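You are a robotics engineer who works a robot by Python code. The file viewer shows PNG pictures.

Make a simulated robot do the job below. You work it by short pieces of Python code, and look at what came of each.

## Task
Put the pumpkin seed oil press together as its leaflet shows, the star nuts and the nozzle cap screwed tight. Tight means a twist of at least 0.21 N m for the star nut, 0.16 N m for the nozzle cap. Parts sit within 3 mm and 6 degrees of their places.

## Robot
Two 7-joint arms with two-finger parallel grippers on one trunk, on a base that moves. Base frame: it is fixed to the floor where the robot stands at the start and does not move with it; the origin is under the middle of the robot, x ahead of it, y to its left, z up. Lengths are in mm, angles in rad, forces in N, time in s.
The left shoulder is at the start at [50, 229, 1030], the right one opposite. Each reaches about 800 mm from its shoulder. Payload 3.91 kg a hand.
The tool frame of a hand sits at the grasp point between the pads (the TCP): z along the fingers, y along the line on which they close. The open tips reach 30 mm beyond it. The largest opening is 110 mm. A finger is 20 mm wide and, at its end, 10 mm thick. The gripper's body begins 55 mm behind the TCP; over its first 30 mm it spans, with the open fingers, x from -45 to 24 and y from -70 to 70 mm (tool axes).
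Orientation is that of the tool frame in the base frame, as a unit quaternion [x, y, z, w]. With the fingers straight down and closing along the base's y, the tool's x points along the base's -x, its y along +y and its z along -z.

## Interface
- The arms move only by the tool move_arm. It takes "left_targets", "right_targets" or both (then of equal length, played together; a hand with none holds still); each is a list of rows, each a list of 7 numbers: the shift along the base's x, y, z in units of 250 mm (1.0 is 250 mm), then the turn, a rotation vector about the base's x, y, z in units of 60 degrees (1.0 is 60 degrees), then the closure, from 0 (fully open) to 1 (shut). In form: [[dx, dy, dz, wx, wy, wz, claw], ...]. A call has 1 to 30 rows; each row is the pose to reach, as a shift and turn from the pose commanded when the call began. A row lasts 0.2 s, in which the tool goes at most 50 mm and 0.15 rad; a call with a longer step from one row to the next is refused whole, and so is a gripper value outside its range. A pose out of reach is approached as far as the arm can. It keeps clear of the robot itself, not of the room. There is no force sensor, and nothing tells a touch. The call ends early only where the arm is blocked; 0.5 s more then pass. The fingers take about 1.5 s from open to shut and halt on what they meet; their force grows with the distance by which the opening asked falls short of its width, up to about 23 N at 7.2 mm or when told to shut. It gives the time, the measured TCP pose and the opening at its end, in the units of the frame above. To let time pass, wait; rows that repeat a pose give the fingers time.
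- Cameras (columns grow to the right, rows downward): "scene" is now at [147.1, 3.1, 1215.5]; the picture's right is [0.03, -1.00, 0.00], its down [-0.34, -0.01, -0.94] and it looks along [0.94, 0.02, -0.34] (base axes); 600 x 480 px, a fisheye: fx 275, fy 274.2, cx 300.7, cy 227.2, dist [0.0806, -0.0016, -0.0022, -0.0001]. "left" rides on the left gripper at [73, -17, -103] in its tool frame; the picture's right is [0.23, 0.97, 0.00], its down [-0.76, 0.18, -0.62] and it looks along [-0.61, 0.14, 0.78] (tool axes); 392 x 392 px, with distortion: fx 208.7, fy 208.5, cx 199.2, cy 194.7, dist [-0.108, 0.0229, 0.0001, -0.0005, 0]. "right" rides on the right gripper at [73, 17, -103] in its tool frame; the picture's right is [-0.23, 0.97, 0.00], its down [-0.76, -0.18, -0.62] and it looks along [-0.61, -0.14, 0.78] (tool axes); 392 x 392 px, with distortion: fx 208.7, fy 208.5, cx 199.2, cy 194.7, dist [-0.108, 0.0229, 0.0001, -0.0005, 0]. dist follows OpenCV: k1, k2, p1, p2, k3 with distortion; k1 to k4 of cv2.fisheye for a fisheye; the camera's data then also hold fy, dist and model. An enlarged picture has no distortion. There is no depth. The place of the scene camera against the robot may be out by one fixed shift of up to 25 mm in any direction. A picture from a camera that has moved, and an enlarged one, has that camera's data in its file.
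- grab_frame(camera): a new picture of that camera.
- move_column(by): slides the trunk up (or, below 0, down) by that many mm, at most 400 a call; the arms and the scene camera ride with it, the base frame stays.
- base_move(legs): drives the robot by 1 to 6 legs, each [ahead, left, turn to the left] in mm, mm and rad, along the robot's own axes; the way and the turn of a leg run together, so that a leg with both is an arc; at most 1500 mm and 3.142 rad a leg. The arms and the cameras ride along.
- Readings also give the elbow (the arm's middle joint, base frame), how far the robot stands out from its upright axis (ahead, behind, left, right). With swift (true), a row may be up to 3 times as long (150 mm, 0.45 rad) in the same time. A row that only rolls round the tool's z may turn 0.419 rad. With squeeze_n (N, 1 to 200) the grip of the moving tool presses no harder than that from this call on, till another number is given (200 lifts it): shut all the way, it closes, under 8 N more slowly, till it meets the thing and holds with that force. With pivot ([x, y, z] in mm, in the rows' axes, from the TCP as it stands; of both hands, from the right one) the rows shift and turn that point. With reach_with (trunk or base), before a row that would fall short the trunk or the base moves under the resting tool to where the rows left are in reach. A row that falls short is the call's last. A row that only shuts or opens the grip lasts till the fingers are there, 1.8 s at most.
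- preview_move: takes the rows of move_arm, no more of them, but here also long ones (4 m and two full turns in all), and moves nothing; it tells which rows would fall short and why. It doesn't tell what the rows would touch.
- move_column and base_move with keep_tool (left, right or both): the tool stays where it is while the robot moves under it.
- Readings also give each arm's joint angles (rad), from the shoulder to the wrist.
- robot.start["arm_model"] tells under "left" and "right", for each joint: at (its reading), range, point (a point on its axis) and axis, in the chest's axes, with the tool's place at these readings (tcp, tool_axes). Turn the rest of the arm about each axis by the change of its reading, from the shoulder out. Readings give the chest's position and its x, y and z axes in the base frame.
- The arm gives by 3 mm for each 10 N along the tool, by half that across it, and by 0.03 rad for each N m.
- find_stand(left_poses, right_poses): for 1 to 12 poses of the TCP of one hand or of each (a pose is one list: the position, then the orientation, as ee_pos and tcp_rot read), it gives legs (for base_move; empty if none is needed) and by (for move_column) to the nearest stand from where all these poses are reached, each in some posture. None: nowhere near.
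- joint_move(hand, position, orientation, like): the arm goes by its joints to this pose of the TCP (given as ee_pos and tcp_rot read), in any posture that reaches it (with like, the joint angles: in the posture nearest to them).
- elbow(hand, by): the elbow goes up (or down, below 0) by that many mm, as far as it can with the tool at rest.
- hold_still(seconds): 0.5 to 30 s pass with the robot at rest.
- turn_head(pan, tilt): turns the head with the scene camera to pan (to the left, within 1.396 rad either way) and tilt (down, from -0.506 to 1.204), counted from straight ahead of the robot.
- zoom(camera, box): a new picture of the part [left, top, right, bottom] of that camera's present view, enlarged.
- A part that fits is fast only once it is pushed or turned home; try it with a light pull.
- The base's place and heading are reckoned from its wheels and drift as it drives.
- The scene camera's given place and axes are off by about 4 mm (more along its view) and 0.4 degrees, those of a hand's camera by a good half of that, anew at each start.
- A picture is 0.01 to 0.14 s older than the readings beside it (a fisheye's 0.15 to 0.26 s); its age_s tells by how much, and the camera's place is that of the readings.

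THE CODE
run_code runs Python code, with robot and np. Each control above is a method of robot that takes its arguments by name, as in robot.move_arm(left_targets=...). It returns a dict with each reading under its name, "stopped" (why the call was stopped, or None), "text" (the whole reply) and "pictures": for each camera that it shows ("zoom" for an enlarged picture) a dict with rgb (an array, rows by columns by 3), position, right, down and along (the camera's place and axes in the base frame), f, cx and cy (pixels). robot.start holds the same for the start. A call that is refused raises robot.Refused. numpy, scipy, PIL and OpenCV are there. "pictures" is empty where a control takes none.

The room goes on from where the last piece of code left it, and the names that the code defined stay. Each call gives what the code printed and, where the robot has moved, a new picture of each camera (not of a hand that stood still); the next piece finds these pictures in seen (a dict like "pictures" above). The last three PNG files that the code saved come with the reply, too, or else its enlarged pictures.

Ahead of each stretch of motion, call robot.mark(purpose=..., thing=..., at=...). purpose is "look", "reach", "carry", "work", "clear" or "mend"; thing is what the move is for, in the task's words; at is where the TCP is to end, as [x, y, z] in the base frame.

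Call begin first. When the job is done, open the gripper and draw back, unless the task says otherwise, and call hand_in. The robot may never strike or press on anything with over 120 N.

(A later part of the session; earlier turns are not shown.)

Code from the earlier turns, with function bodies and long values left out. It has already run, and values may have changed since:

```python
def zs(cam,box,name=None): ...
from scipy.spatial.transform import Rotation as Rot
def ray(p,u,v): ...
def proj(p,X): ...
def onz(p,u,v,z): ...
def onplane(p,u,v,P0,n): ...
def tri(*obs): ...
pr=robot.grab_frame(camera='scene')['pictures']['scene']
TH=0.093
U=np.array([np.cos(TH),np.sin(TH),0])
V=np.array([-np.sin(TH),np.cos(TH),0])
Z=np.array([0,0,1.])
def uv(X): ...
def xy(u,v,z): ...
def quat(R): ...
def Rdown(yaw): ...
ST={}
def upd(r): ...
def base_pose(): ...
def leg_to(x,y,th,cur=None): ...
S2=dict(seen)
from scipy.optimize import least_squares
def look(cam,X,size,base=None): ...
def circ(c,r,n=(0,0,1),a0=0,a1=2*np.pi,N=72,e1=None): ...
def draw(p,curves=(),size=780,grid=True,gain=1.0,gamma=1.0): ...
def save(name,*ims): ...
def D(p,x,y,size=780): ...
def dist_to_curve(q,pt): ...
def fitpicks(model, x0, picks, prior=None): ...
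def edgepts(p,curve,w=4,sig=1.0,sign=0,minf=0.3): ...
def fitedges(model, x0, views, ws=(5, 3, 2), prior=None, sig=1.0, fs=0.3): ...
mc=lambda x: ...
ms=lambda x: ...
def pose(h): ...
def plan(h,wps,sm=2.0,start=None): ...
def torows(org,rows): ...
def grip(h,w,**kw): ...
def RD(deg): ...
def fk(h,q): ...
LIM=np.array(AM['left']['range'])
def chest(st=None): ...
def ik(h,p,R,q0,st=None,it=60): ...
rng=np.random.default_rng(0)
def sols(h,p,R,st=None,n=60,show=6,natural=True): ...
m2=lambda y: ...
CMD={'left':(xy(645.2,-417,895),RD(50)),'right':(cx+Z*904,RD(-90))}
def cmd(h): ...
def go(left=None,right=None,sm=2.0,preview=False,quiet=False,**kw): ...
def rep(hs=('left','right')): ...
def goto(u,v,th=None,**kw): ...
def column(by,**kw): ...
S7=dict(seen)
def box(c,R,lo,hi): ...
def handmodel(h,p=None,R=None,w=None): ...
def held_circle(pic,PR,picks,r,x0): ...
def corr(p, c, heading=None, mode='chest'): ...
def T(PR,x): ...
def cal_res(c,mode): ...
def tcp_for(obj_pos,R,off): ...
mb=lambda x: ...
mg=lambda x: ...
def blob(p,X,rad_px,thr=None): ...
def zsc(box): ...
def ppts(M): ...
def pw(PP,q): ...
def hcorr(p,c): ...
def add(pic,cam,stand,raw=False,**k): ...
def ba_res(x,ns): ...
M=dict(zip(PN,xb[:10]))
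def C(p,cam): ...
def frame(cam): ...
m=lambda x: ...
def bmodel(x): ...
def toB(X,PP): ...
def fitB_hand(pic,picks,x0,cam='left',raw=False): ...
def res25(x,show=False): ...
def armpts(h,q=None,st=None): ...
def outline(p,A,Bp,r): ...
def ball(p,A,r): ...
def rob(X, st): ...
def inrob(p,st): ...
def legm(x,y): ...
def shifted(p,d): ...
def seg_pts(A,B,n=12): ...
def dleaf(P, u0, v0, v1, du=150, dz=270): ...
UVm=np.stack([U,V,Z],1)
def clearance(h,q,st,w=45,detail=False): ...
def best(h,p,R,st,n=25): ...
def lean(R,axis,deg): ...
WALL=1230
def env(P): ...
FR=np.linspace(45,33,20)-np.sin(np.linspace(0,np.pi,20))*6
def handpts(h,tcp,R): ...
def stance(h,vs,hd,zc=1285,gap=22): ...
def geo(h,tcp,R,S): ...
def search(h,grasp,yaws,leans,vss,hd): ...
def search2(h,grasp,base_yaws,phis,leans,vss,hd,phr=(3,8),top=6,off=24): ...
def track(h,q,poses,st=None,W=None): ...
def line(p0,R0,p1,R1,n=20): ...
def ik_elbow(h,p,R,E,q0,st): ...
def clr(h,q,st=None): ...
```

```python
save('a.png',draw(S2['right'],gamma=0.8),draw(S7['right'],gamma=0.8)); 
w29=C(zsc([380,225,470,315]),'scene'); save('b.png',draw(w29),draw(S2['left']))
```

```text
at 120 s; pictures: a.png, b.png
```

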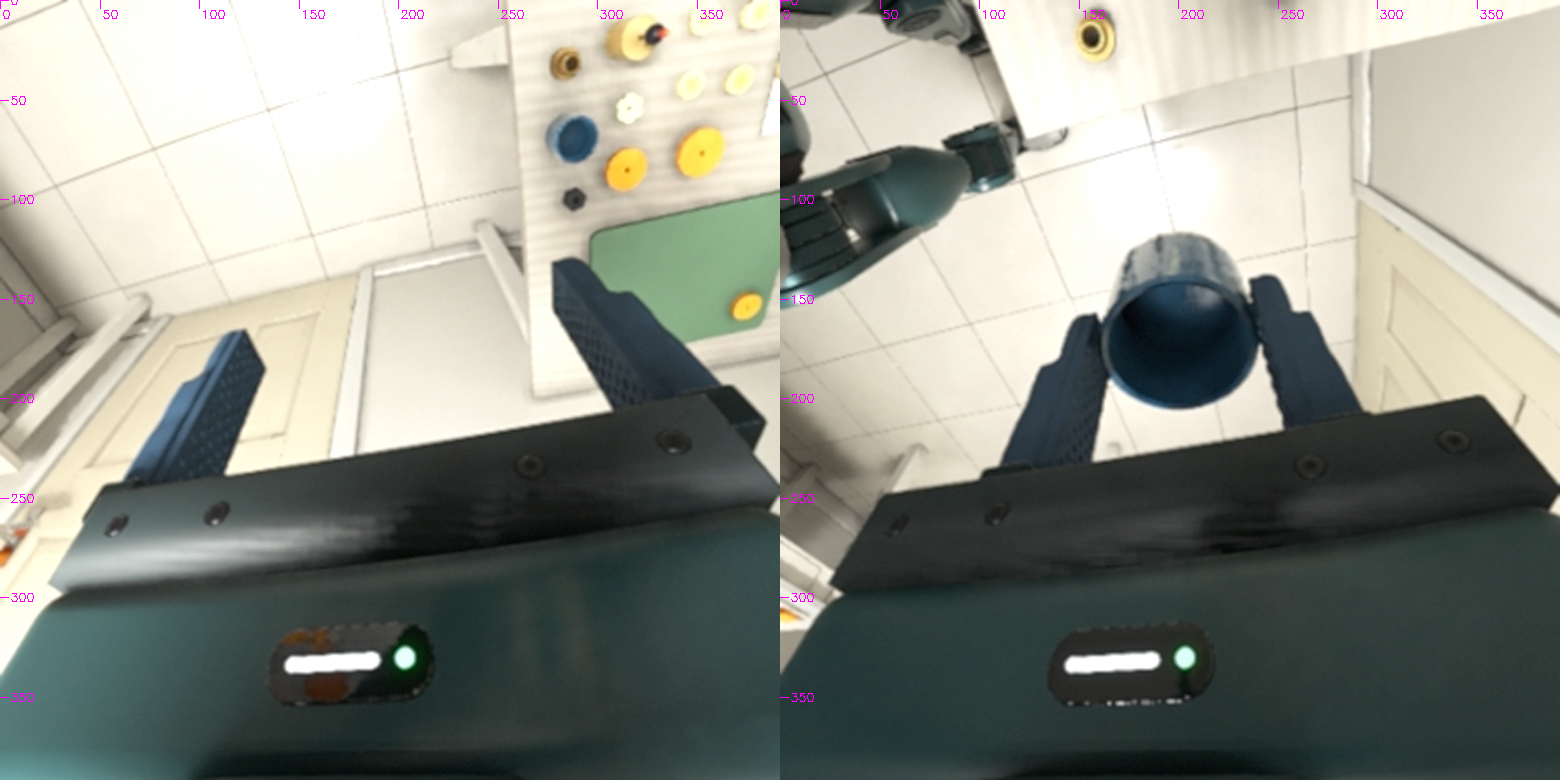

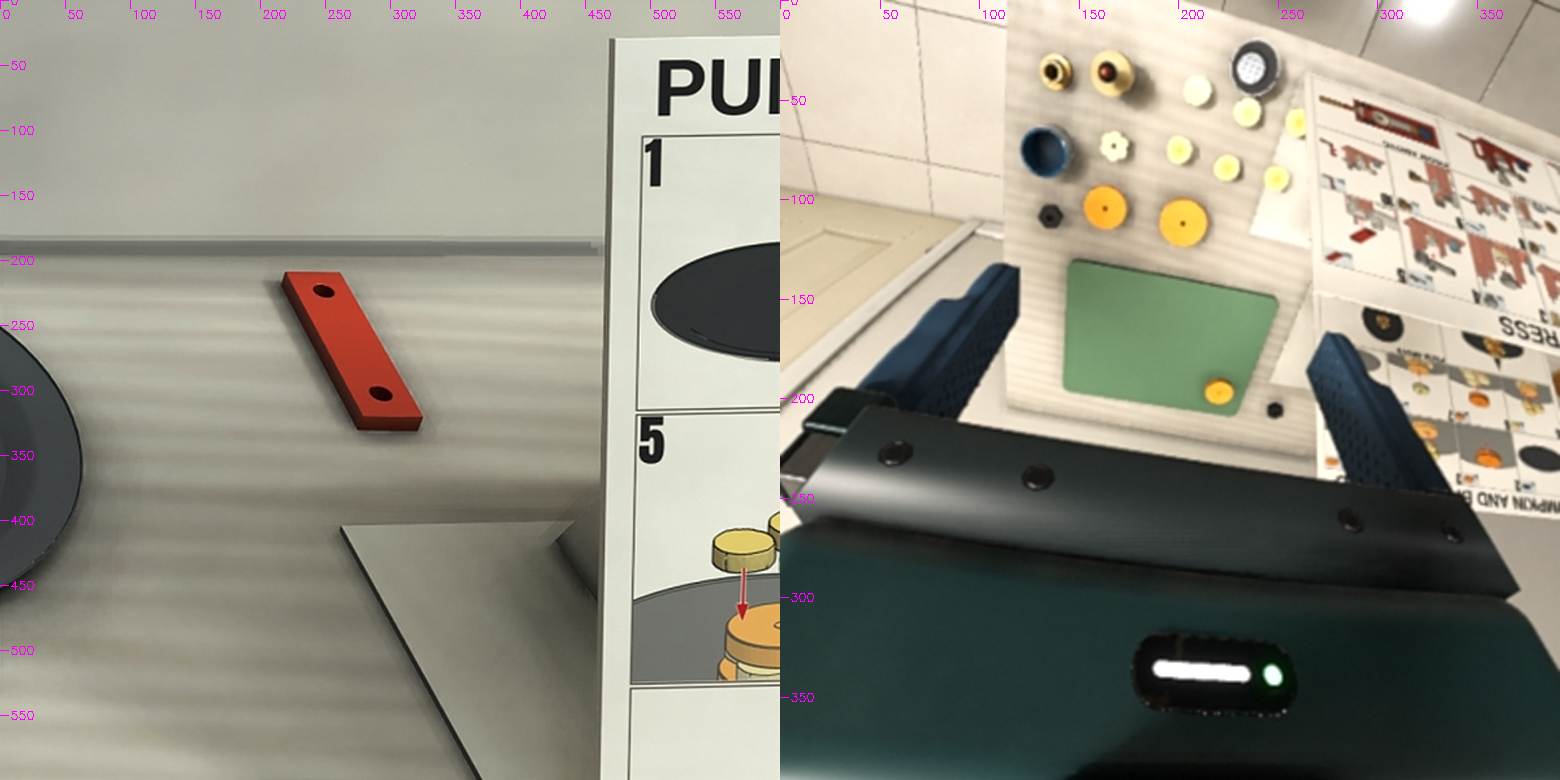

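```python
a_=S2['right']; b_=S7['right']; l_=S2['left']
print('skirting foot',[uv(onz(*D(a_,*q),0)) for q in[(380,265),(430,253),(470,242)]],[uv(onz(*D(b_,*q),0)) for q in[(1351,70),(1353,170)]])
print('door foot',[uv(onz(*D(a_,*q),0)) for q in[(350,274),(260,296),(180,315)]],uv(onz(*D(b_,1357,260),0)))
print('table back R corner',uv(onz(*D(a_,533,397),850)),uv(onz(*D(l_,1006,405),850)),'front R corner',uv(onz(*D(b_,1027,140),850)),'right edge',uv(onz(*D(b_,1500,12),850)),'back leg',uv(onz(*D(a_,482,224),0)))
print('back edge by plate',uv(onz(*D(w29,250,254),850)),uv(onz(*D(w29,250,240),850)),'plate',[uv(onz(*D(w29,*q),858)) for q in[(285,272),(340,272),(362,417),(423,417)]])
print('other table leg',uv(onz(*D(a_,140,297),0)))
for gap in(22,14):
  for b in(10,15,20):
    for vs in(230,270,310):
      for hd in(-45,):
        st,S=stance('left',vs,hd,gap=gap); R=lean(RD(90),U,-b); tcp=xy(1165,131,852+10*np.sin(np.radians(b)))-R[:,2]*30; WALL=1245; o=geo('left',tcp,R,S)
        print(gap,b,vs,None if o is None else (round(o[0]),round(o[1]),[round(t[0]) for t in o[2][:10]]))
```

```text
skirting foot [array([ 1220.3, -1017.2,     0. ]), array([1217. , -831.6,    0. ]), array([1208.4, -685.9,    0. ])] [array([1213.4, -747.6,    0. ]), array([ 1214.7, -1004.1,     0. ])]
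door foot [array([ 1228.3, -1133.7,     0. ]), array([ 1230.6, -1497.5,    -0. ]), array([ 1226. , -1852.5,    -0. ])] [ 1228.4 -1292.1     0. ]
table back R corner [1212.6 -686.7  850. ] [1215.4 -686.   850. ] front R corner [ 604.2 -683.9  850. ] right edge [1047.2 -675.9  850. ] back leg [1153.9 -636.7    0. ]
back edge by plate [1238.7  148.   850. ] [1249.5  144.3  850. ] plate [array([1215.7,  141.3,  858. ]), array([1216. ,  115.4,  858. ]), array([1119.2,  143. ,  858. ]), array([1119.5,  116.8,  858. ])]
other table leg [ 1112. -1971.     0.]
22 10 230 (21, 587, [15, 17, 19, 20, 20, 20, 19, 17, 14, 9])
22 10 270 (21, 593, [13, 17, 20, 22, 24, 24, 24, 22, 20, 15])
22 10 310 (21, 601, [10, 14, 18, 21, 23, 24, 24, 23, 21, 18])
22 15 230 (21, 587, [18, 23, 27, 30, 32, 33, 33, 32, 28, 23])
22 15 270 (21, 591, [20, 25, 30, 34, 37, 38, 39, 38, 35, 30])
22 15 310 (21, 598, [21, 27, 32, 36, 39, 40, 41, 40, 38, 34])
22 20 230 (21, 588, [23, 30, 36, 40, 43, 45, 46, 45, 41, 35])
22 20 270 (21, 591, [28, 35, 41, 46, 47, 47, 47, 47, 47, 44])
22 20 310 (21, 596, [31, 38, 45, 47, 47, 47, 47, 47, 47, 47])
14 10 230 (21, 580, [21, 24, 25, 26, 27, 26, 25, 23, 20, 14])
14 10 270 (21, 585, [19, 23, 27, 29, 31, 31, 31, 29, 26, 21])
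14 10 310 (21, 594, [17, 22, 26, 30, 32, 33, 33, 31, 29, 25])
14 15 230 (21, 579, [24, 29, 33, 36, 38, 39, 39, 37, 34, 27])
14 15 270 (21, 584, [25, 31, 37, 40, 43, 44, 44, 43, 41, 35])
14 15 310 (21, 591, [26, 33, 38, 43, 45, 47, 47, 47, 45, 40])
14 20 230 (21, 580, [29, 36, 41, 46, 47, 47, 47, 47, 47, 40])
14 20 270 (21, 583, [32, 40, 47, 47, 47, 47, 47, 47, 47, 47])
14 20 310 (21, 589, [35, 44, 47, 47, 47, 47, 47, 47, 47, 47])
at 120 s; pictures: none, as the robot has not moved
```

```python
def path_of(legs,cur=None):
    c=base_pose().copy() if cur is None else np.array(cur); out=[]
    for a,l,w in legs:
        for _ in range(20):
            th=c[2]+w/40; c=c+[(a*np.cos(th)-l*np.sin(th))/20,(a*np.sin(th)+l*np.cos(th))/20,w/20]; out.append(c.copy())
    return out
def legs_for(*stops):
    cur=base_pose(); L=[]
    for u,v,hd in stops:
        P=xy(u,v,0); L.append(leg_to(P[0],P[1],TH+np.radians(hd),cur=cur)); cur=np.array([P[0],P[1],TH+np.radians(hd)])
    return L
def check_drive(legs):
    worst={}
    for c in path_of(legs):
        u,v,_=uv([c[0],c[1],0]); hd=np.degrees(c[2]-TH); st=(u,v,hd,ST['chest position'][2])
        th=[uv(np.r_[c[:2],0]+s*135*np.array([-np.sin(c[2]),np.cos(c[2]),0])) for s in(1,-1)]
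        m={'thigh':min(np.hypot(max(EDGE-t[0],0),max(VEND-t[1],0)) for t in th)-75,'tleg':min(np.hypot(u-a,v-b) for a,b in TLEGS)-300}
        for h in('left','right'):
            k=clr(h,ST[h+'_joint angles'],st); m[h]=min(k.values()); _,_,tcp,R=armpts(h,None,st); m[h+'tip']=env(np.array([uv(tcp+R[:,2]*30)]))[0]
        for k,x in m.items(): worst[k]=round(min(worst.get(k,1e9),x))
    print('clearances',worst); return worst
def drive(*stops,**kw):
    r=upd(robot.base_move(legs=legs_for(*stops),**kw)); CMD['left']=CMD['right']=None
    b=base_pose(); print('base',uv([b[0],b[1],0])[:2],round(np.degrees(b[2]-TH),1)); return r
EDGE=619; VEND=-684; TLEGS=[(645,738),(648,-628),(1150,-622)]; WALL=1250
w=check_drive(legs_for((375,190,-45),(424,125,-45)))
assert min(w.values())>15
robot.mark(purpose='reach',thing='clamp plate',at=list(xy(1166,141,883)))
upd(robot.turn_head(pan=0.6,tilt=0.55))
drive((375,190,-45),(424,125,-45)); rep()
```

```text
clearances {'thigh': 25, 'tleg': 37, 'left': 134, 'lefttip': 53, 'right': 103, 'righttip': 73}
STOPPED stopped in leg 2: the robot was blocked (the scanner: something stands in the base's way); the commanded pose is now the measured one
base [401.5 148.5] -45.3
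left uvz [ 840.9  -80.7 1199.5] err [0. 0. 0.] roterr deg [0. 0. 0.] w 45.1 j [1.86, 0.63, -1.63, 1.66, -1.32, 1.66, 1.03] elb [ 896.3  211.  1358.4]
right uvz [ 450.8 -331.8 1168.2] err [0. 0. 0.] roterr deg [0. 0. 0.] w 62.3 j [2.19, 1.21, -2.02, 2.08, -1.32, 1.59, -0.48] elb [ 153.2 -321.8 1350.5]
t 127.7 chest [ 403.4  151.4 1282.1]
at 128 s; pictures: scene, right, left
```

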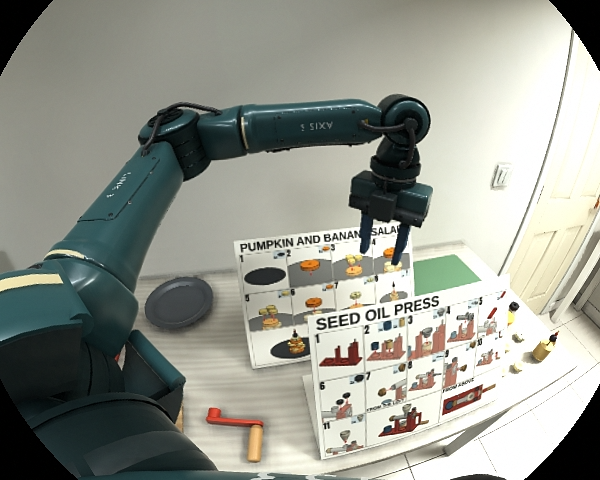

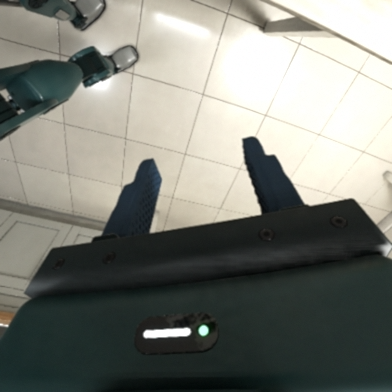

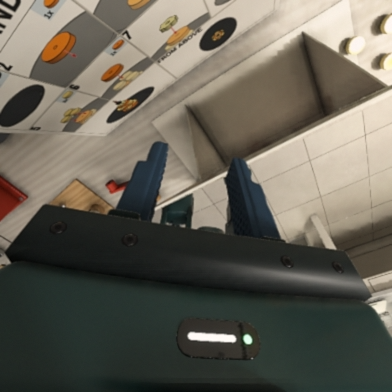

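```python
print('counter behind',uv(onz(pr,517,188,900)),uv(onz(pr,590,350,900)))
w=check_drive(legs_for((398,175,-62)))
robot.mark(purpose='reach',thing='clamp plate',at=list(xy(1166,141,883)))
drive((398,175,-62)); rep()
```

```text
counter behind [ -582. -1566.   900.] [-542.  -559.6  900. ]
clearances {'thigh': 27, 'tleg': 315, 'left': 132, 'lefttip': 48, 'right': 291, 'righttip': 311}
base [396.6 176. ] -62.3
left uvz [ 749.1 -171.8 1198.4] err [0. 0. 0.] roterr deg [0. 0. 0.] w 45.1 j [1.86, 0.63, -1.63, 1.66, -1.32, 1.66, 1.03] elb [ 889.8   91.  1356.6]
right uvz [ 304.7 -297.3 1168.3] err [0. 0. 0.] roterr deg [0. 0. 0.] w 62.3 j [2.19, 1.21, -2.02, 2.08, -1.32, 1.59, -0.48] elb [  19.5 -200.3 1349.3]
t 129.2 chest [ 399.8  175.7 1282.4]
at 129 s; pictures: scene, right, left
```

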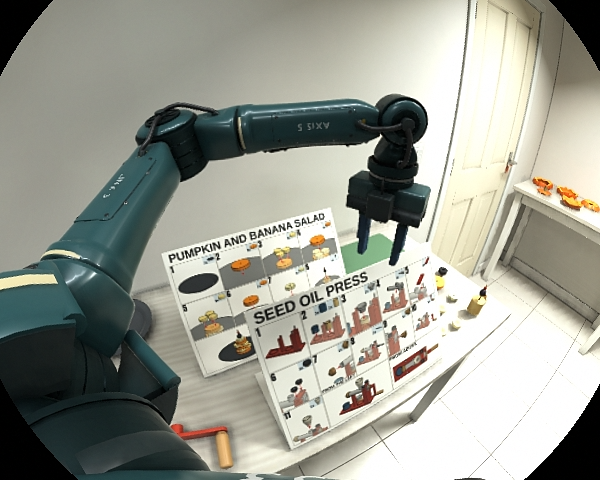

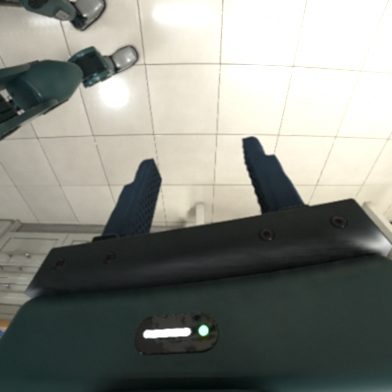

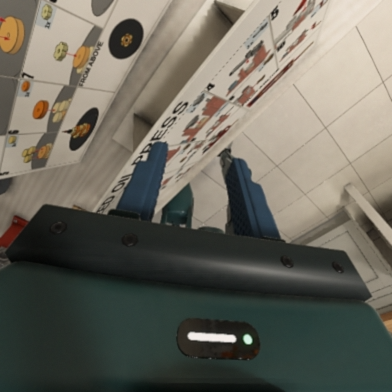

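```python
def sim(h,wps,sm=2.0,every=3,start=None,q0=None,st=None):
    org,rows=plan(h,wps,sm,start=cmd(h) if start is None else start); q=np.array(ST[h+'_joint angles'] if q0 is None else q0); worst={}
    for i,(p,R,w) in enumerate(rows):
        q=track(h,q,[(p,R.as_matrix())],st); k=clr(h,q,st); pts,_,tcp,RR=armpts(h,q,st); k['tip']=round(env(np.array([uv(tcp+RR@np.array([0,s*(w/2+8),30])) for s in(1,-1)])).min()); k['lim']=round(float(np.minimum(q-LIM[:,0],LIM[:,1]-q).min()),2); k['err']=-round(float(np.linalg.norm(tcp-p)),1)
        for a,b in k.items(): worst[a]=min(worst.get(a,1e9),b)
        if every and(i%every==0 or i==len(rows)-1): print(i,uv(p),np.round(q,2).tolist(),uv(pts[3]).round(),k)
    print('worst',worst); return q
Rp=lean(RD(90),U,-20); print(uv(Rp[:,2]),uv(Rp[:,0]))
tipP=xy(1166,130,855); tcpP=tipP-Rp[:,2]*30
wp=[dict(p=xy(900,170,1215),R=RD(100),w=80),dict(p=xy(1060,260,1150),R=lean(RD(90),U,-12),w=106),dict(p=tcpP-Rp[:,2]*110-U*14,R=Rp)]
sim('left',wp+[dict(p=tcpP-Rp[:,2]*50,v=25),dict(p=tcpP,v=20)]); go(left=wp+[dict(p=tcpP-Rp[:,2]*50,v=25),dict(p=tcpP,v=20)],preview=True)
```

```text
[-0.  -0.3 -0.9] [-0.  -0.9  0.3]
0 [ 753.6 -161.6 1198.9] [1.87, 0.67, -1.63, 1.7, -1.32, 1.67, 1.03] [ 895.  101. 1356.] {'fore': 212, 'upper': 173, 'hand': 132, 'tip': 49, 'lim': 0.34, 'err': -0.0}
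3 [ 801.1  -54.1 1204.1] [1.92, 1.04, -1.6, 2.02, -1.29, 1.73, 0.89] [ 930.  212. 1340.] {'fore': 197, 'upper': 187, 'hand': 137, 'tip': 59, 'lim': 0.27, 'err': -0.0}
6 [ 853.3   64.3 1209.9] [1.99, 1.48, -1.56, 2.21, -1.28, 1.89, 0.57] [ 918.  341. 1302.] {'fore': 219, 'upper': 213, 'hand': 143, 'tip': 62, 'lim': 0.12, 'err': -0.0}
9 [ 913.8  173.9 1208.2] [2.05, 1.87, -1.5, 2.19, -1.37, 2.05, 0.05] [ 863.  435. 1250.] {'fore': 244, 'upper': 235, 'hand': 150, 'tip': 84, 'lim': -0.05, 'err': -0.0}
12 [1017.9  236.3 1167.1] [2.05, 2.03, -1.59, 1.85, -1.57, 1.89, -0.6] [ 831.  464. 1227.] {'fore': 200, 'upper': 237, 'hand': 114, 'tip': 80, 'lim': 0.11, 'err': -0.1}
15 [1095.2  228.6 1087.4] [2.07, 1.95, -1.88, 1.51, -1.56, 1.55, -0.89] [ 849.  447. 1230.] {'fore': 122, 'upper': 236, 'hand': 53, 'tip': 59, 'lim': 0.45, 'err': -0.1}
18 [1149.2  179.4  987.6] [2.11, 1.65, -2.46, 1.14, -1.13, 1.07, -1.13] [ 900.  382. 1263.] {'fore': 68, 'upper': 225, 'hand': 42, 'tip': 40, 'lim': 0.1, 'err': -0.1}
21 [1165.7  153.7  920. ] [1.66, 1.3, -2.63, 0.87, -0.35, 0.83, -1.5] [ 932.  292. 1273.] {'fore': 51, 'upper': 158, 'hand': 25, 'tip': 23, 'lim': -0.06, 'err': -0.1}
24 [1166.   140.3  883.2] [1.39, 1.19, -2.52, 0.73, -0.14, 0.82, -1.6] [ 933.  261. 1244.] {'fore': 38, 'upper': 121, 'hand': 25, 'tip': 5, 'lim': 0.04, 'err': -0.1}
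worst {'fore': 38, 'upper': 121, 'hand': 25, 'tip': 5, 'lim': -0.11, 'err': -0.1}
25 rows: every row is in reach
at 129 s; pictures: scene
```

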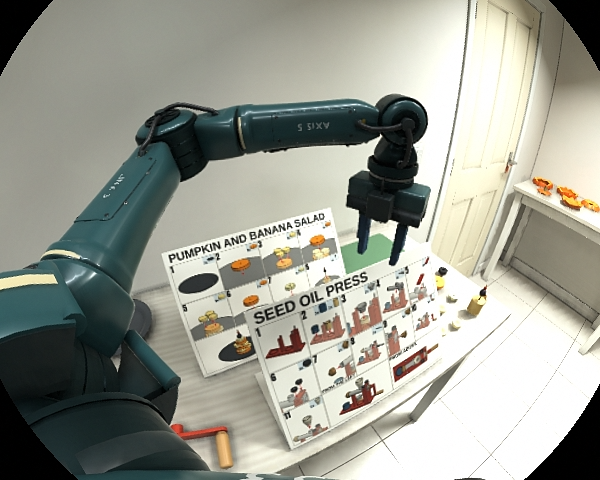

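```python
wp=[dict(p=xy(1040,60,1225),R=lean(RD(100),U,-8),w=80),dict(p=xy(1125,185,1160),R=lean(RD(90),U,-15),w=106),dict(p=tcpP-Rp[:,2]*110-U*14,R=Rp)]
sim('left',wp+[dict(p=tcpP-Rp[:,2]*50,v=25),dict(p=tcpP,v=20)],every=2); go(left=wp+[dict(p=tcpP-Rp[:,2]*50,v=25),dict(p=tcpP,v=20)],preview=True)
```

```text
0 [ 757.5 -165.1 1199.2] [1.87, 0.66, -1.63, 1.68, -1.33, 1.67, 1.01] [ 895.  100. 1355.] {'fore': 212, 'upper': 172, 'hand': 132, 'tip': 49, 'lim': 0.34, 'err': -0.0}
2 [ 814.2 -119.9 1204.4] [1.88, 0.88, -1.62, 1.78, -1.35, 1.69, 0.84] [ 921.  163. 1347.] {'fore': 203, 'upper': 185, 'hand': 137, 'tip': 55, 'lim': 0.32, 'err': -0.0}
4 [ 880.5  -67.1 1210.4] [1.91, 1.12, -1.61, 1.83, -1.38, 1.73, 0.59] [ 933.  233. 1332.] {'fore': 193, 'upper': 183, 'hand': 145, 'tip': 78, 'lim': 0.28, 'err': -0.0}
6 [ 946.7  -14.3 1216.5] [1.93, 1.31, -1.6, 1.78, -1.42, 1.77, 0.29] [ 930.  290. 1317.] {'fore': 199, 'upper': 192, 'hand': 148, 'tip': 74, 'lim': 0.24, 'err': -0.1}
8 [1012.8   38.6 1222.2] [1.95, 1.44, -1.59, 1.65, -1.46, 1.81, -0.04] [ 922.  329. 1304.] {'fore': 204, 'upper': 206, 'hand': 153, 'tip': 78, 'lim': 0.2, 'err': -0.1}
10 [1066.    98.3 1205.1] [1.95, 1.58, -1.59, 1.54, -1.5, 1.77, -0.37] [ 908.  366. 1288.] {'fore': 152, 'upper': 225, 'hand': 123, 'tip': 56, 'lim': 0.24, 'err': -0.1}
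12 [1109.4  161.6 1170.6] [1.92, 1.7, -1.63, 1.42, -1.5, 1.68, -0.72] [ 892.  398. 1274.] {'fore': 108, 'upper': 232, 'hand': 81, 'tip': 33, 'lim': 0.33, 'err': -0.1}
14 [1133.6  182.7 1104.9] [1.86, 1.74, -1.77, 1.31, -1.41, 1.46, -0.91] [ 886.  407. 1269.] {'fore': 84, 'upper': 233, 'hand': 58, 'tip': 56, 'lim': 0.55, 'err': -0.1}
16 [1146.6  179.2 1021.4] [1.77, 1.67, -2.02, 1.2, -1.2, 1.15, -1.06] [ 896.  391. 1271.] {'fore': 71, 'upper': 230, 'hand': 44, 'tip': 42, 'lim': 0.54, 'err': -0.1}
18 [1158.5  168.4  960.5] [1.65, 1.52, -2.23, 1.02, -0.86, 0.94, -1.25] [ 915.  350. 1273.] {'fore': 59, 'upper': 201, 'hand': 33, 'tip': 31, 'lim': 0.34, 'err': -0.1}
20 [1165.7  153.3  919. ] [1.46, 1.36, -2.28, 0.86, -0.56, 0.86, -1.42] [ 928.  306. 1260.] {'fore': 51, 'upper': 159, 'hand': 25, 'tip': 23, 'lim': 0.29, 'err': -0.1}
22 [1166.   141.9  887.8] [1.29, 1.25, -2.25, 0.75, -0.39, 0.84, -1.5] [ 931.  279. 1239.] {'fore': 46, 'upper': 129, 'hand': 25, 'tip': 10, 'lim': 0.32, 'err': -0.1}
23 [1166.   140.3  883.2] [1.27, 1.24, -2.24, 0.73, -0.37, 0.84, -1.51] [ 931.  275. 1236.] {'fore': 42, 'upper': 124, 'hand': 25, 'tip': 5, 'lim': 0.32, 'err': -0.1}
worst {'fore': 42, 'upper': 124, 'hand': 25, 'tip': 5, 'lim': 0.2, 'err': -0.1}
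24 rows: every row is in reach
at 129 s; pictures: scene
```

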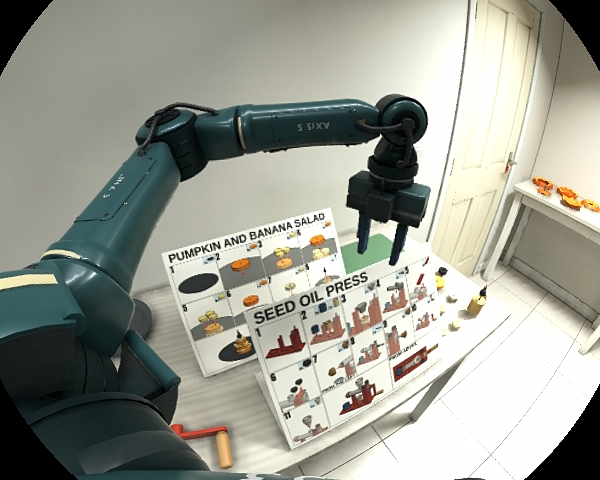

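```python
wp=[dict(p=xy(1040,60,1235),R=lean(RD(100),U,-8),w=80),dict(p=xy(1125,190,1175),R=lean(RD(90),U,-15),w=108),dict(p=tcpP-Rp[:,2]*95-U*14,R=Rp,v=38)]
go(left=wp)
L30=frame('left'); P30=pose('left'); p30=look('left',tipP,150,L30); c30=look('left',xy(1177,-78,865),80,L30)
save('a.png',draw(p30),draw(c30))
```

```text
left uvz [1153.2  172.   972.3] err [ 1.2 -0.8 -0.2] roterr deg [ 0.2 -0.3  0.1] w 107.3 j [1.5, 1.57, -1.99, 1.1, -0.99, 0.97, -1.18] elb [ 912.1  366.2 1271.4]
t 134.3 chest [ 399.4  175.9 1282.3]
at 134 s; pictures: scene, left, a.png
```

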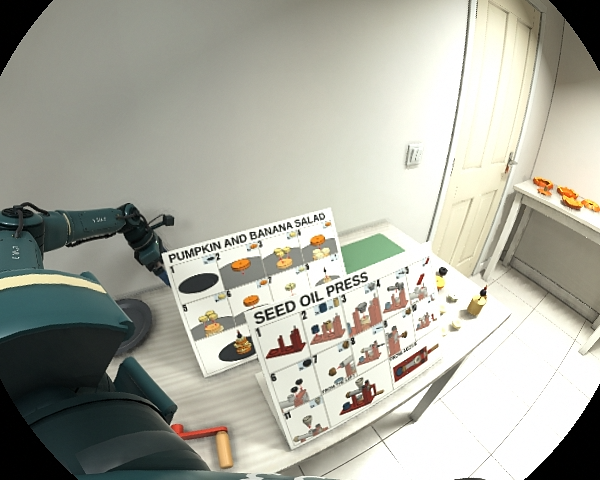

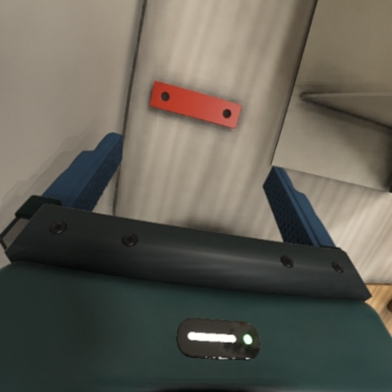

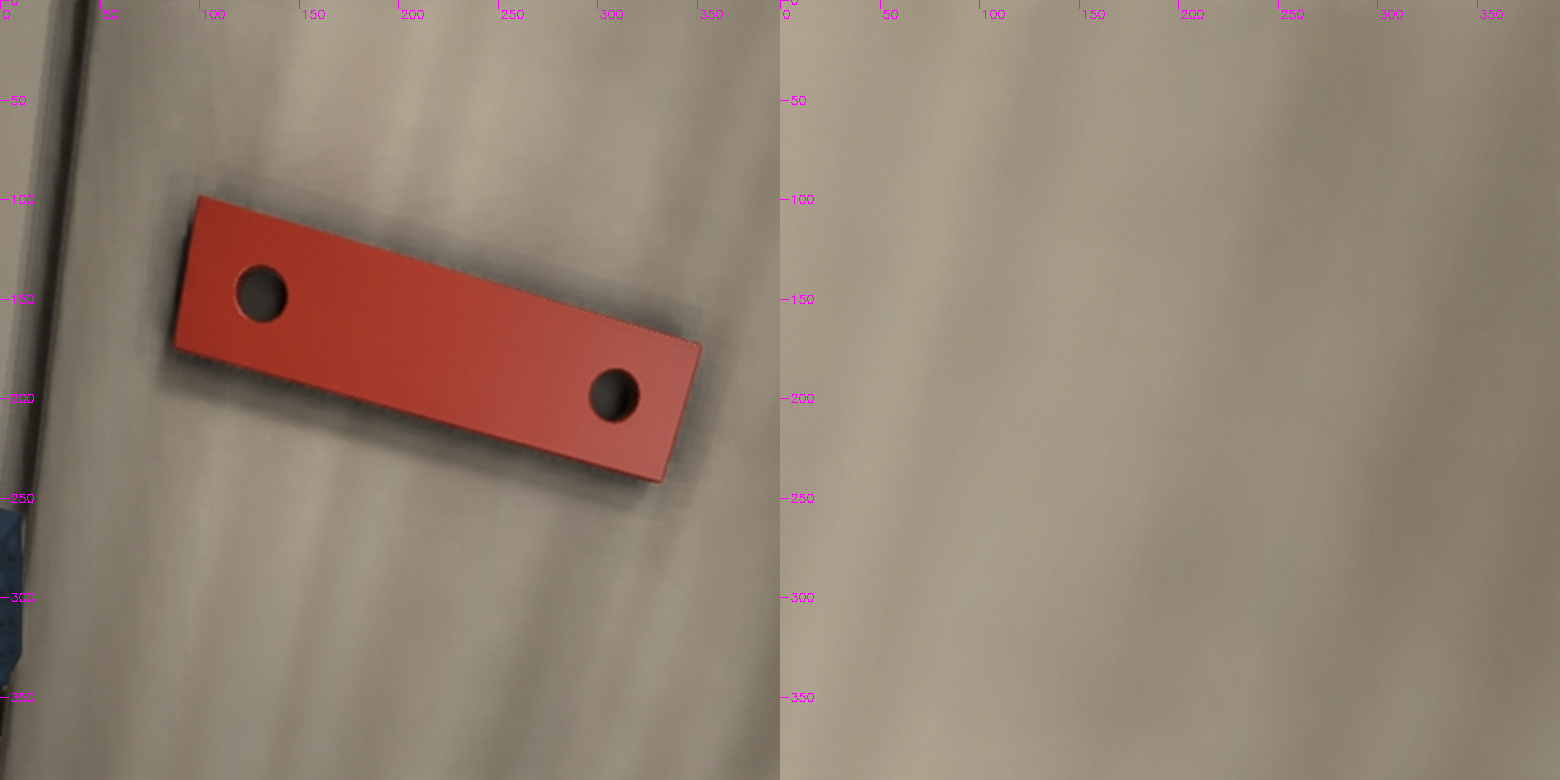

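```python
def plate_model(x,L=48,Wd=12.7):
    PP=(x[0],x[1],x[3]); W=lambda a,b:pw(PP,(a,b,x[2]))[None]
    return [W(34,0),W(-34,0),W(L,-Wd),W(-L,-Wd),W(L,Wd),W(-L,Wd)]
pk=[(i,*D(p30,*q)) for i,q in enumerate([(262,294),(614.5,395.5),(199,195),(703,345),(173,346),(662,483)])]
x,e=fitpicks(lambda y:plate_model(y[:4],y[4],y[5]),[1160,128,858,0,48,12.7],pk); print(np.round(x,2).tolist(),e); PLT=x
print('table back edge',uv(onz(*D(p30,92,20),850)),uv(onz(*D(p30,38,500),850)),'wall at table level <=',uv(onz(*D(p30,62,20),850)),'cam',uv(L30['position']))
print('hole dia',np.linalg.norm(onz(*D(p30,236,294),x[2])-onz(*D(p30,288,294),x[2])))
```

```text
[1159.65, 116.63, 858.44, -2.0, 47.86, 12.79] 0.05745376129236495
table back edge [1230.3   78.3  850. ] [1231.   160.8  850. ] wall at table level <= [1235.3   79.6  850. ] cam [1169.9  137.9 1094.5]
hole dia 9.402621042905006
at 134 s; pictures: none, as the robot has not moved
```

```python
Rp=Rot.from_euler('z',PLT[3],degrees=True).as_matrix()@lean(RD(90),U,-15)
tipP=xy(PLT[0],PLT[1]-1.5,853.2); tcpP=tipP-Rp[:,2]*30
robot.mark(purpose='reach',thing='clamp plate',at=list(tcpP))
wp=[dict(p=tcpP-Rp[:,2]*55,R=Rp,v=25),dict(p=tcpP-Rp[:,2]*16,v=18)]
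sim('left',wp+[dict(p=tcpP)],every=0); go(left=wp,sm=1.5)
L31=frame('left'); p31=look('left',tipP,130,L31); P31=pose('left')
save('a.png',draw(p31,plate_model(PLT[:4],PLT[4],PLT[5])+handmodel('left')[:2]))
```

```text
worst {'fore': 24, 'upper': 118, 'hand': 29, 'tip': 3, 'lim': 0.51, 'err': -0.0}
left uvz [1160.   124.6  898.4] err [-0.1 -2.4  0.8] roterr deg [-0.1 -0.2 -0. ] w 107.3 j [1.26, 1.27, -2.01, 0.82, -0.77, 0.88, -1.28] elb [ 931.   287.  1241.6]
t 135.9 chest [ 399.3  175.8 1282.3]
at 136 s; pictures: scene, left, a.png
```

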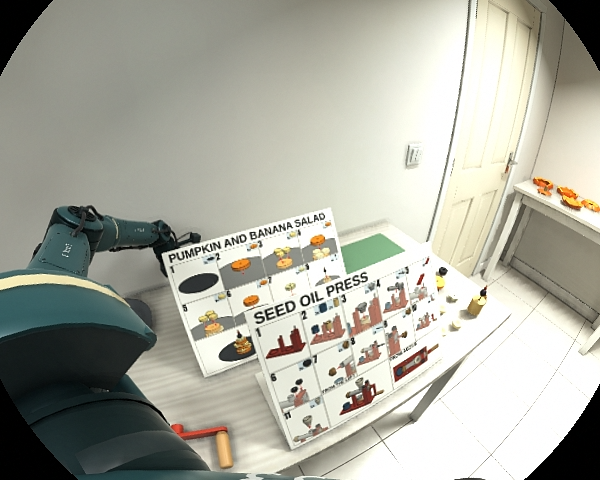

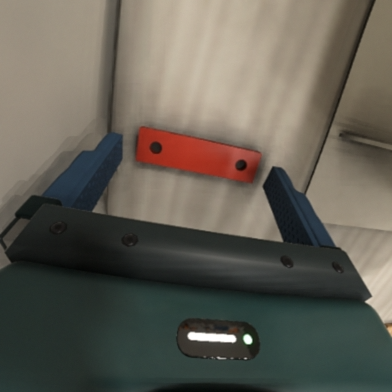

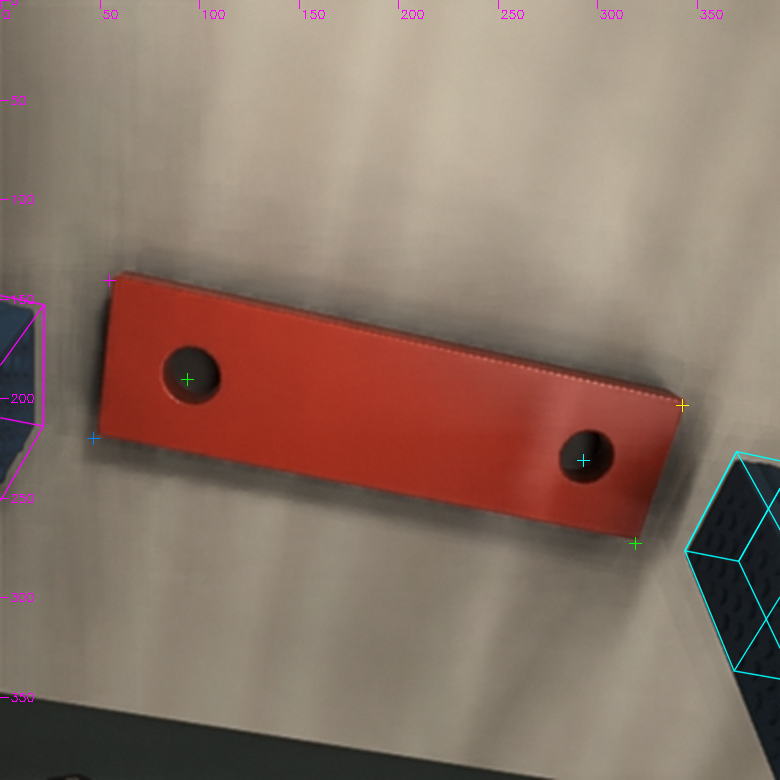

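```python
go(left=[dict(p=tcpP+V*1.2-Z*0.5,v=8)],sm=1.0)
grip('left',84)
p32=zs('left',[115,90,285,260]); P32=pose('left')
go(left=[dict(d=-Rp[:,2]*30,v=15)],sm=1.0)
p33=zs('left',[115,90,285,260]); P33=pose('left')
save('a.png',draw(p32),draw(p33))
```

```text
left uvz [1159.7  122.4  882.6] err [-0.2 -1.7  0.9] roterr deg [-0.1 -0.1 -0.2] w 107.3 j [1.19, 1.23, -2.0, 0.76, -0.72, 0.87, -1.32] elb [ 932.   271.9 1227.4]
t 137.2 chest [ 399.4  175.9 1282.3]
left width 95.5
left uvz [1160.3  131.6  911.7] err [ 0.1 -0.2  1. ] roterr deg [-0.1 -0.   0. ] w 95.5 j [1.3, 1.32, -2.0, 0.87, -0.83, 0.9, -1.25] elb [ 929.4  293.6 1247.1]
t 138.9 chest [ 399.4  175.9 1282.3]
at 139 s; pictures: scene, left, a.png
```

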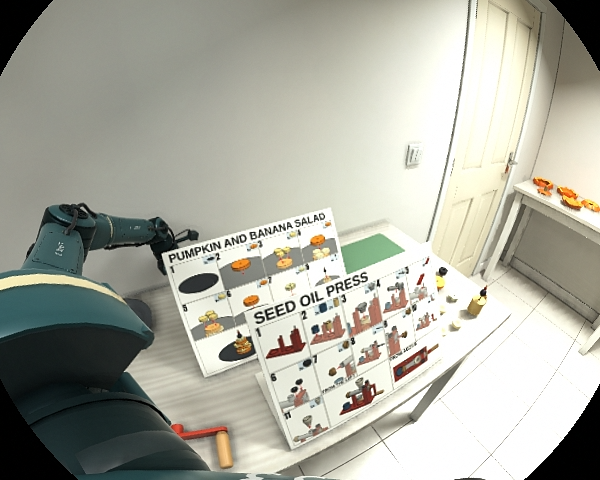

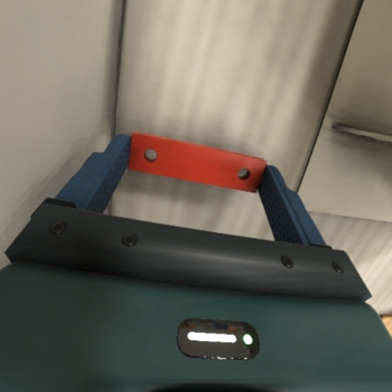

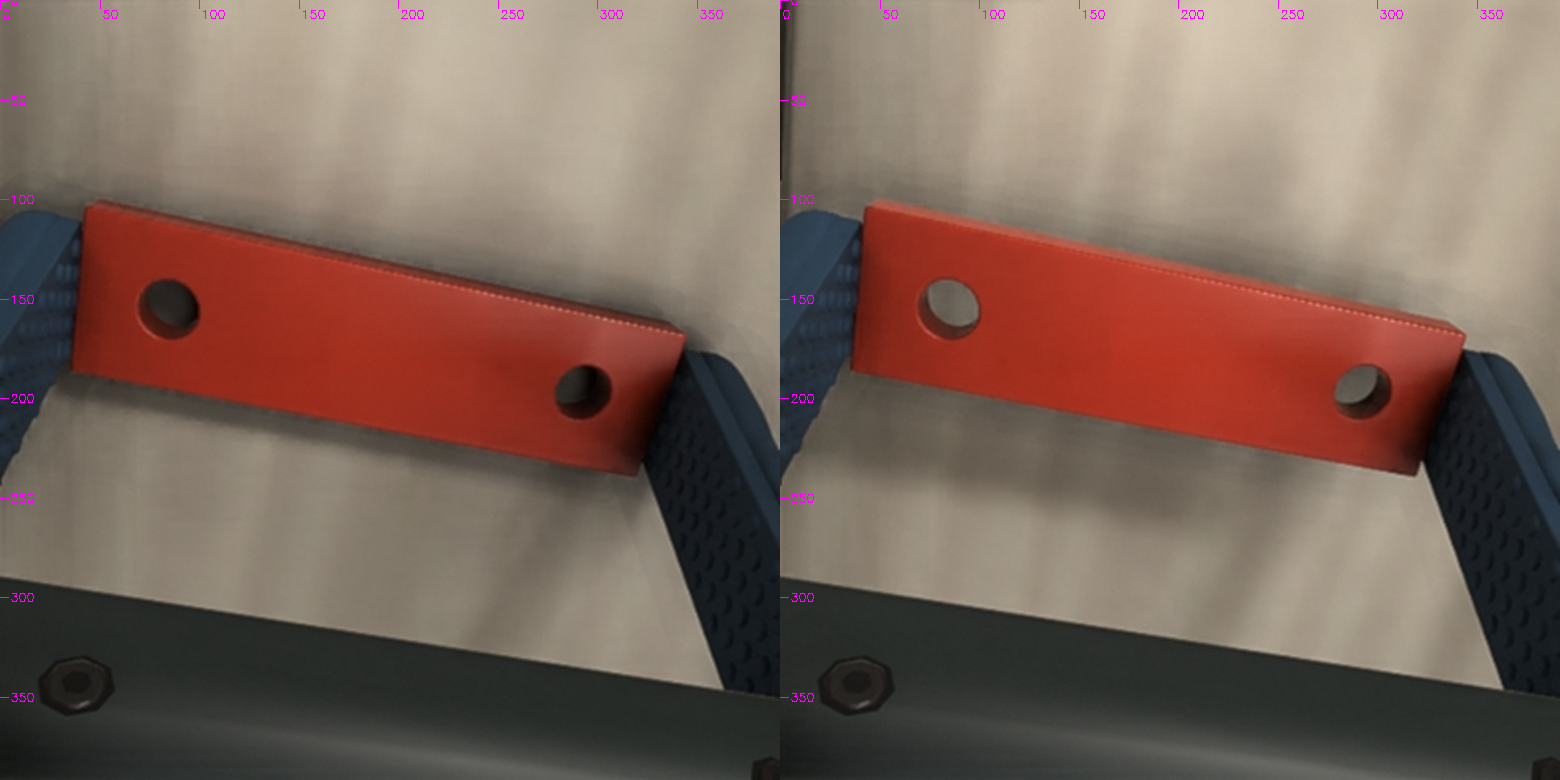

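```python
Rl=lean(RD(90),U,-15)
pk=[(i,*D(p33,*q)) for i,q in enumerate([(949,309),(1363,392),(865,206),(1466,335),(851,370),(1417,477)])]
def pm_tool(x,PR):
    Rr=PR[1]@Rot.from_rotvec(np.radians(x[3:6])).as_matrix()@(Rl.T@UVm); c=T(PR,x[:3])
    return [(c+Rr@np.array([a,b,0]))[None] for a,b in[(34,0),(-34,0),(47.86,-12.79),(-47.86,-12.79),(47.86,12.79),(-47.86,12.79)]]
PinT,e=fitpicks(lambda x:pm_tool(x,P33),[0,0,25,0,0,0],pk,prior=lambda x:x[3:6]*0.15); print('plate top centre in tool',np.round(PinT,2).tolist(),e)
wp=[dict(p=xy(1140,190,1040),v=35),dict(p=xy(1080,290,1140),R=Rl),dict(p=xy(960,450,1180))]
q=sim('left',wp,every=0)
L=legs_for((385,530,0)); worst=9
for c in path_of(L):
    u,v,_=uv([c[0],c[1],0]); st=(u,v,np.degrees(c[2]-TH),1283); q=track('left',q,[(xy(960,450,1180),Rl)],st); pts,_,tcp,_=armpts('left',q,st)
    worst=min(worst,np.minimum(q-LIM[:,0],LIM[:,1]-q).min())
    if rng.random()<0.25: print(np.round(st[:3]),np.round(q,2).tolist(),uv(pts[3]).round(),round(np.linalg.norm(pts[5]-pts[1])))
print(worst,[np.round(uv([c[0],c[1],0])[:2]) for c in path_of(L)[::4]])
```

```text
plate top centre in tool [0.67, -0.87, 24.88, -0.18, -0.44, -0.05] 0.06081260536245575
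worst {'fore': 50, 'upper': 152, 'hand': 30, 'tip': 39, 'lim': 0.03, 'err': -0.0}
[405. 193. -59.] [1.71, 2.47, -1.3, 1.79, -1.35, 1.85, -1.16] [ 689.  570. 1255.] 414
[431. 262. -47.] [1.71, 2.11, -1.37, 2.02, -1.3, 1.71, -0.79] [ 736.  675. 1268.] 357
[439. 318. -37.] [1.67, 1.72, -1.39, 2.04, -1.31, 1.61, -0.56] [ 785.  731. 1284.] 352
[439. 373. -28.] [1.66, 1.28, -1.41, 1.93, -1.35, 1.55, -0.41] [ 823.  758. 1295.] 381
[404. 498.  -6.] [1.66, 0.24, -1.45, 1.13, -1.41, 1.51, -0.55] [ 787.  740. 1314.] 536
0.09308396400072327 [array([405., 193.]), array([431., 262.]), array([440., 336.]), array([434., 410.]), array([412., 481.])]
at 139 s; pictures: none, as the robot has not moved
```

```python
robot.mark(purpose='carry',thing='clamp plate',at=list(xy(915,563,1036)))
wp=[dict(p=xy(1145,165,1040),v=35),dict(p=xy(1125,160,1190),R=Rot.from_euler('z',-15,degrees=True).as_matrix()@Rl),dict(p=xy(1030,100,1215),R=Rot.from_euler('z',-35,degrees=True).as_matrix()@Rl)]
q=sim('left',wp,every=0)
go(left=wp)
stops=((378,275,-44),(382,390,-27))
w=check_drive(legs_for(*stops)); assert min(w.values())>15
drive(*stops); rep(['left'])
```

```text
worst {'fore': 50, 'upper': 152, 'hand': 30, 'tip': 40, 'lim': 0.17, 'err': -0.0}
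left uvz [1029.8   99.5 1215.7] err [-0.2 -0.5  0.7] roterr deg [ 0.  -0.2 -0. ] w 95.5 j [1.75, 1.6, -1.37, 1.58, -1.33, 1.83, -1.04] elb [ 904.3  375.7 1286. ]
t 141.8 chest [ 399.4  175.8 1282.3]
clearances {'thigh': 29, 'tleg': 136, 'left': 143, 'lefttip': 66, 'right': 184, 'righttip': 193}
base [380.7 391.2] -26.6
left uvz [ 938.4  695.9 1215.8] err [0. 0. 0.] roterr deg [0. 0. 0.] w 95.5 j [1.75, 1.6, -1.37, 1.58, -1.33, 1.83, -1.04] elb [ 676.2  845.9 1288.3]
t 144.6 chest [ 383.7  387.6 1282.5]
at 145 s; pictures: scene, right, left
```

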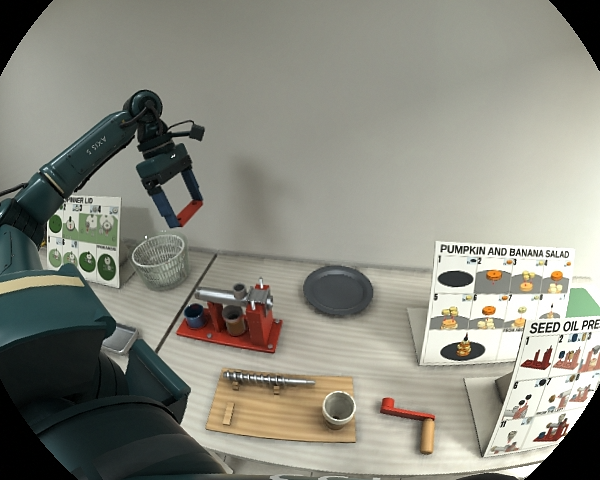

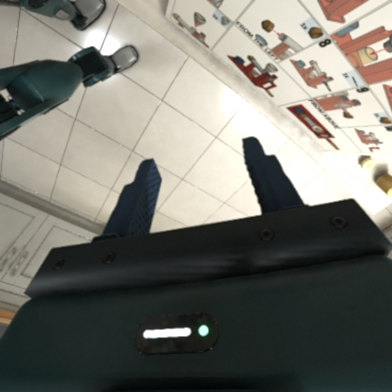

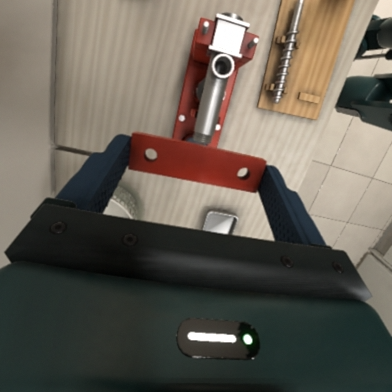

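```python
l34=zs('left',[170,0,300,130]); s34=zsc([175,265,285,375])
save('a.png',draw(l34),draw(s34))
```

```text
at 145 s; pictures: a.png
```

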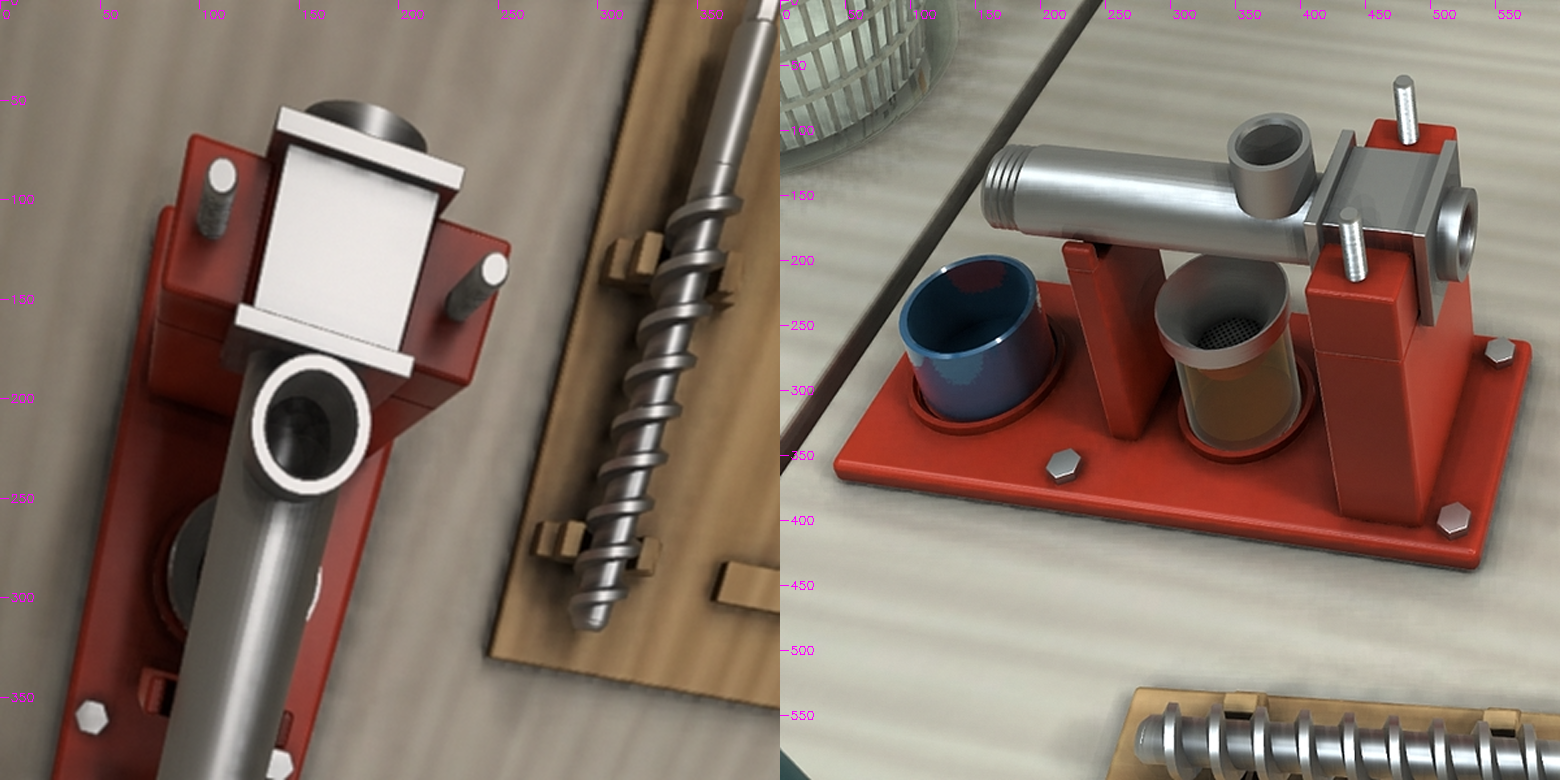

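```python
M['zs']=1022.0
def locate(obs,x0=(915,555,0.5),fixz=True):
    pts=ppts(M)
    def res(x):
        o=[]
        for pic,d in obs:
            for n,q in d.items():
                X=pw(x[:3],pts[n])+Z*x[3]; o.extend((proj(pic,X)-D(pic,*q)[1:])*np.linalg.norm(X-pic['position'])/pic['f'])
        o.append(x[3]*(3 if fixz else 0.05)); return np.array(o)
    s=least_squares(res,[*x0,0]); print('press',np.round(s.x,2).tolist(),'rms',round(float(np.sqrt(np.mean(s.fun**2))),2)); return s.x[:3]
obl=(l34,dict(s2=(222,175),s1=(494,269),bBL=(92,717),bFL=(277,765))); obs_=(C(s34,'scene'),dict(s2=(1403,80),s1=(1349,213),bFL=(1063,463),bFR=(1454,518),bBR=(1500,349)))
locate([obs_]); locate([obl],fixz=False); PPc=locate([obl])
assert np.hypot(PPc[0]-912,PPc[1]-550)<25 and abs(PPc[2])<3
R_=Rot.from_euler('z',PPc[2],degrees=True).as_matrix()@Rl
tgt=tcp_for(pw(PPc,(0,0,1022+8)),R_,PinT[:3])
go(left=[dict(p=tgt+Z*70+V*8,R=R_),dict(p=tgt+Z*7,v=22)])
L35=frame('left'); P35=pose('left'); l35=zs('left',[115,80,285,250]); s35=zsc([220,250,300,330])
save('a.png',draw(l35),draw(s35))
```

```text
press [922.35, 560.1, -0.02, -0.02] rms 0.21
press [918.0, 549.48, -0.39, -0.48] rms 0.15
press [918.04, 549.58, -0.39, -0.02] rms 0.18
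left uvz [ 916.8  556.6 1062.2] err [-0.4 -0.1  1.3] roterr deg [0.4 0.  0.2] w 95.5 j [1.44, 1.47, -1.55, 1.89, -1.45, 1.27, -0.72] elb [ 710.4  824.9 1277.4]
t 146.7 chest [ 383.5  387.4 1282.5]
at 147 s; pictures: scene, left, a.png
```

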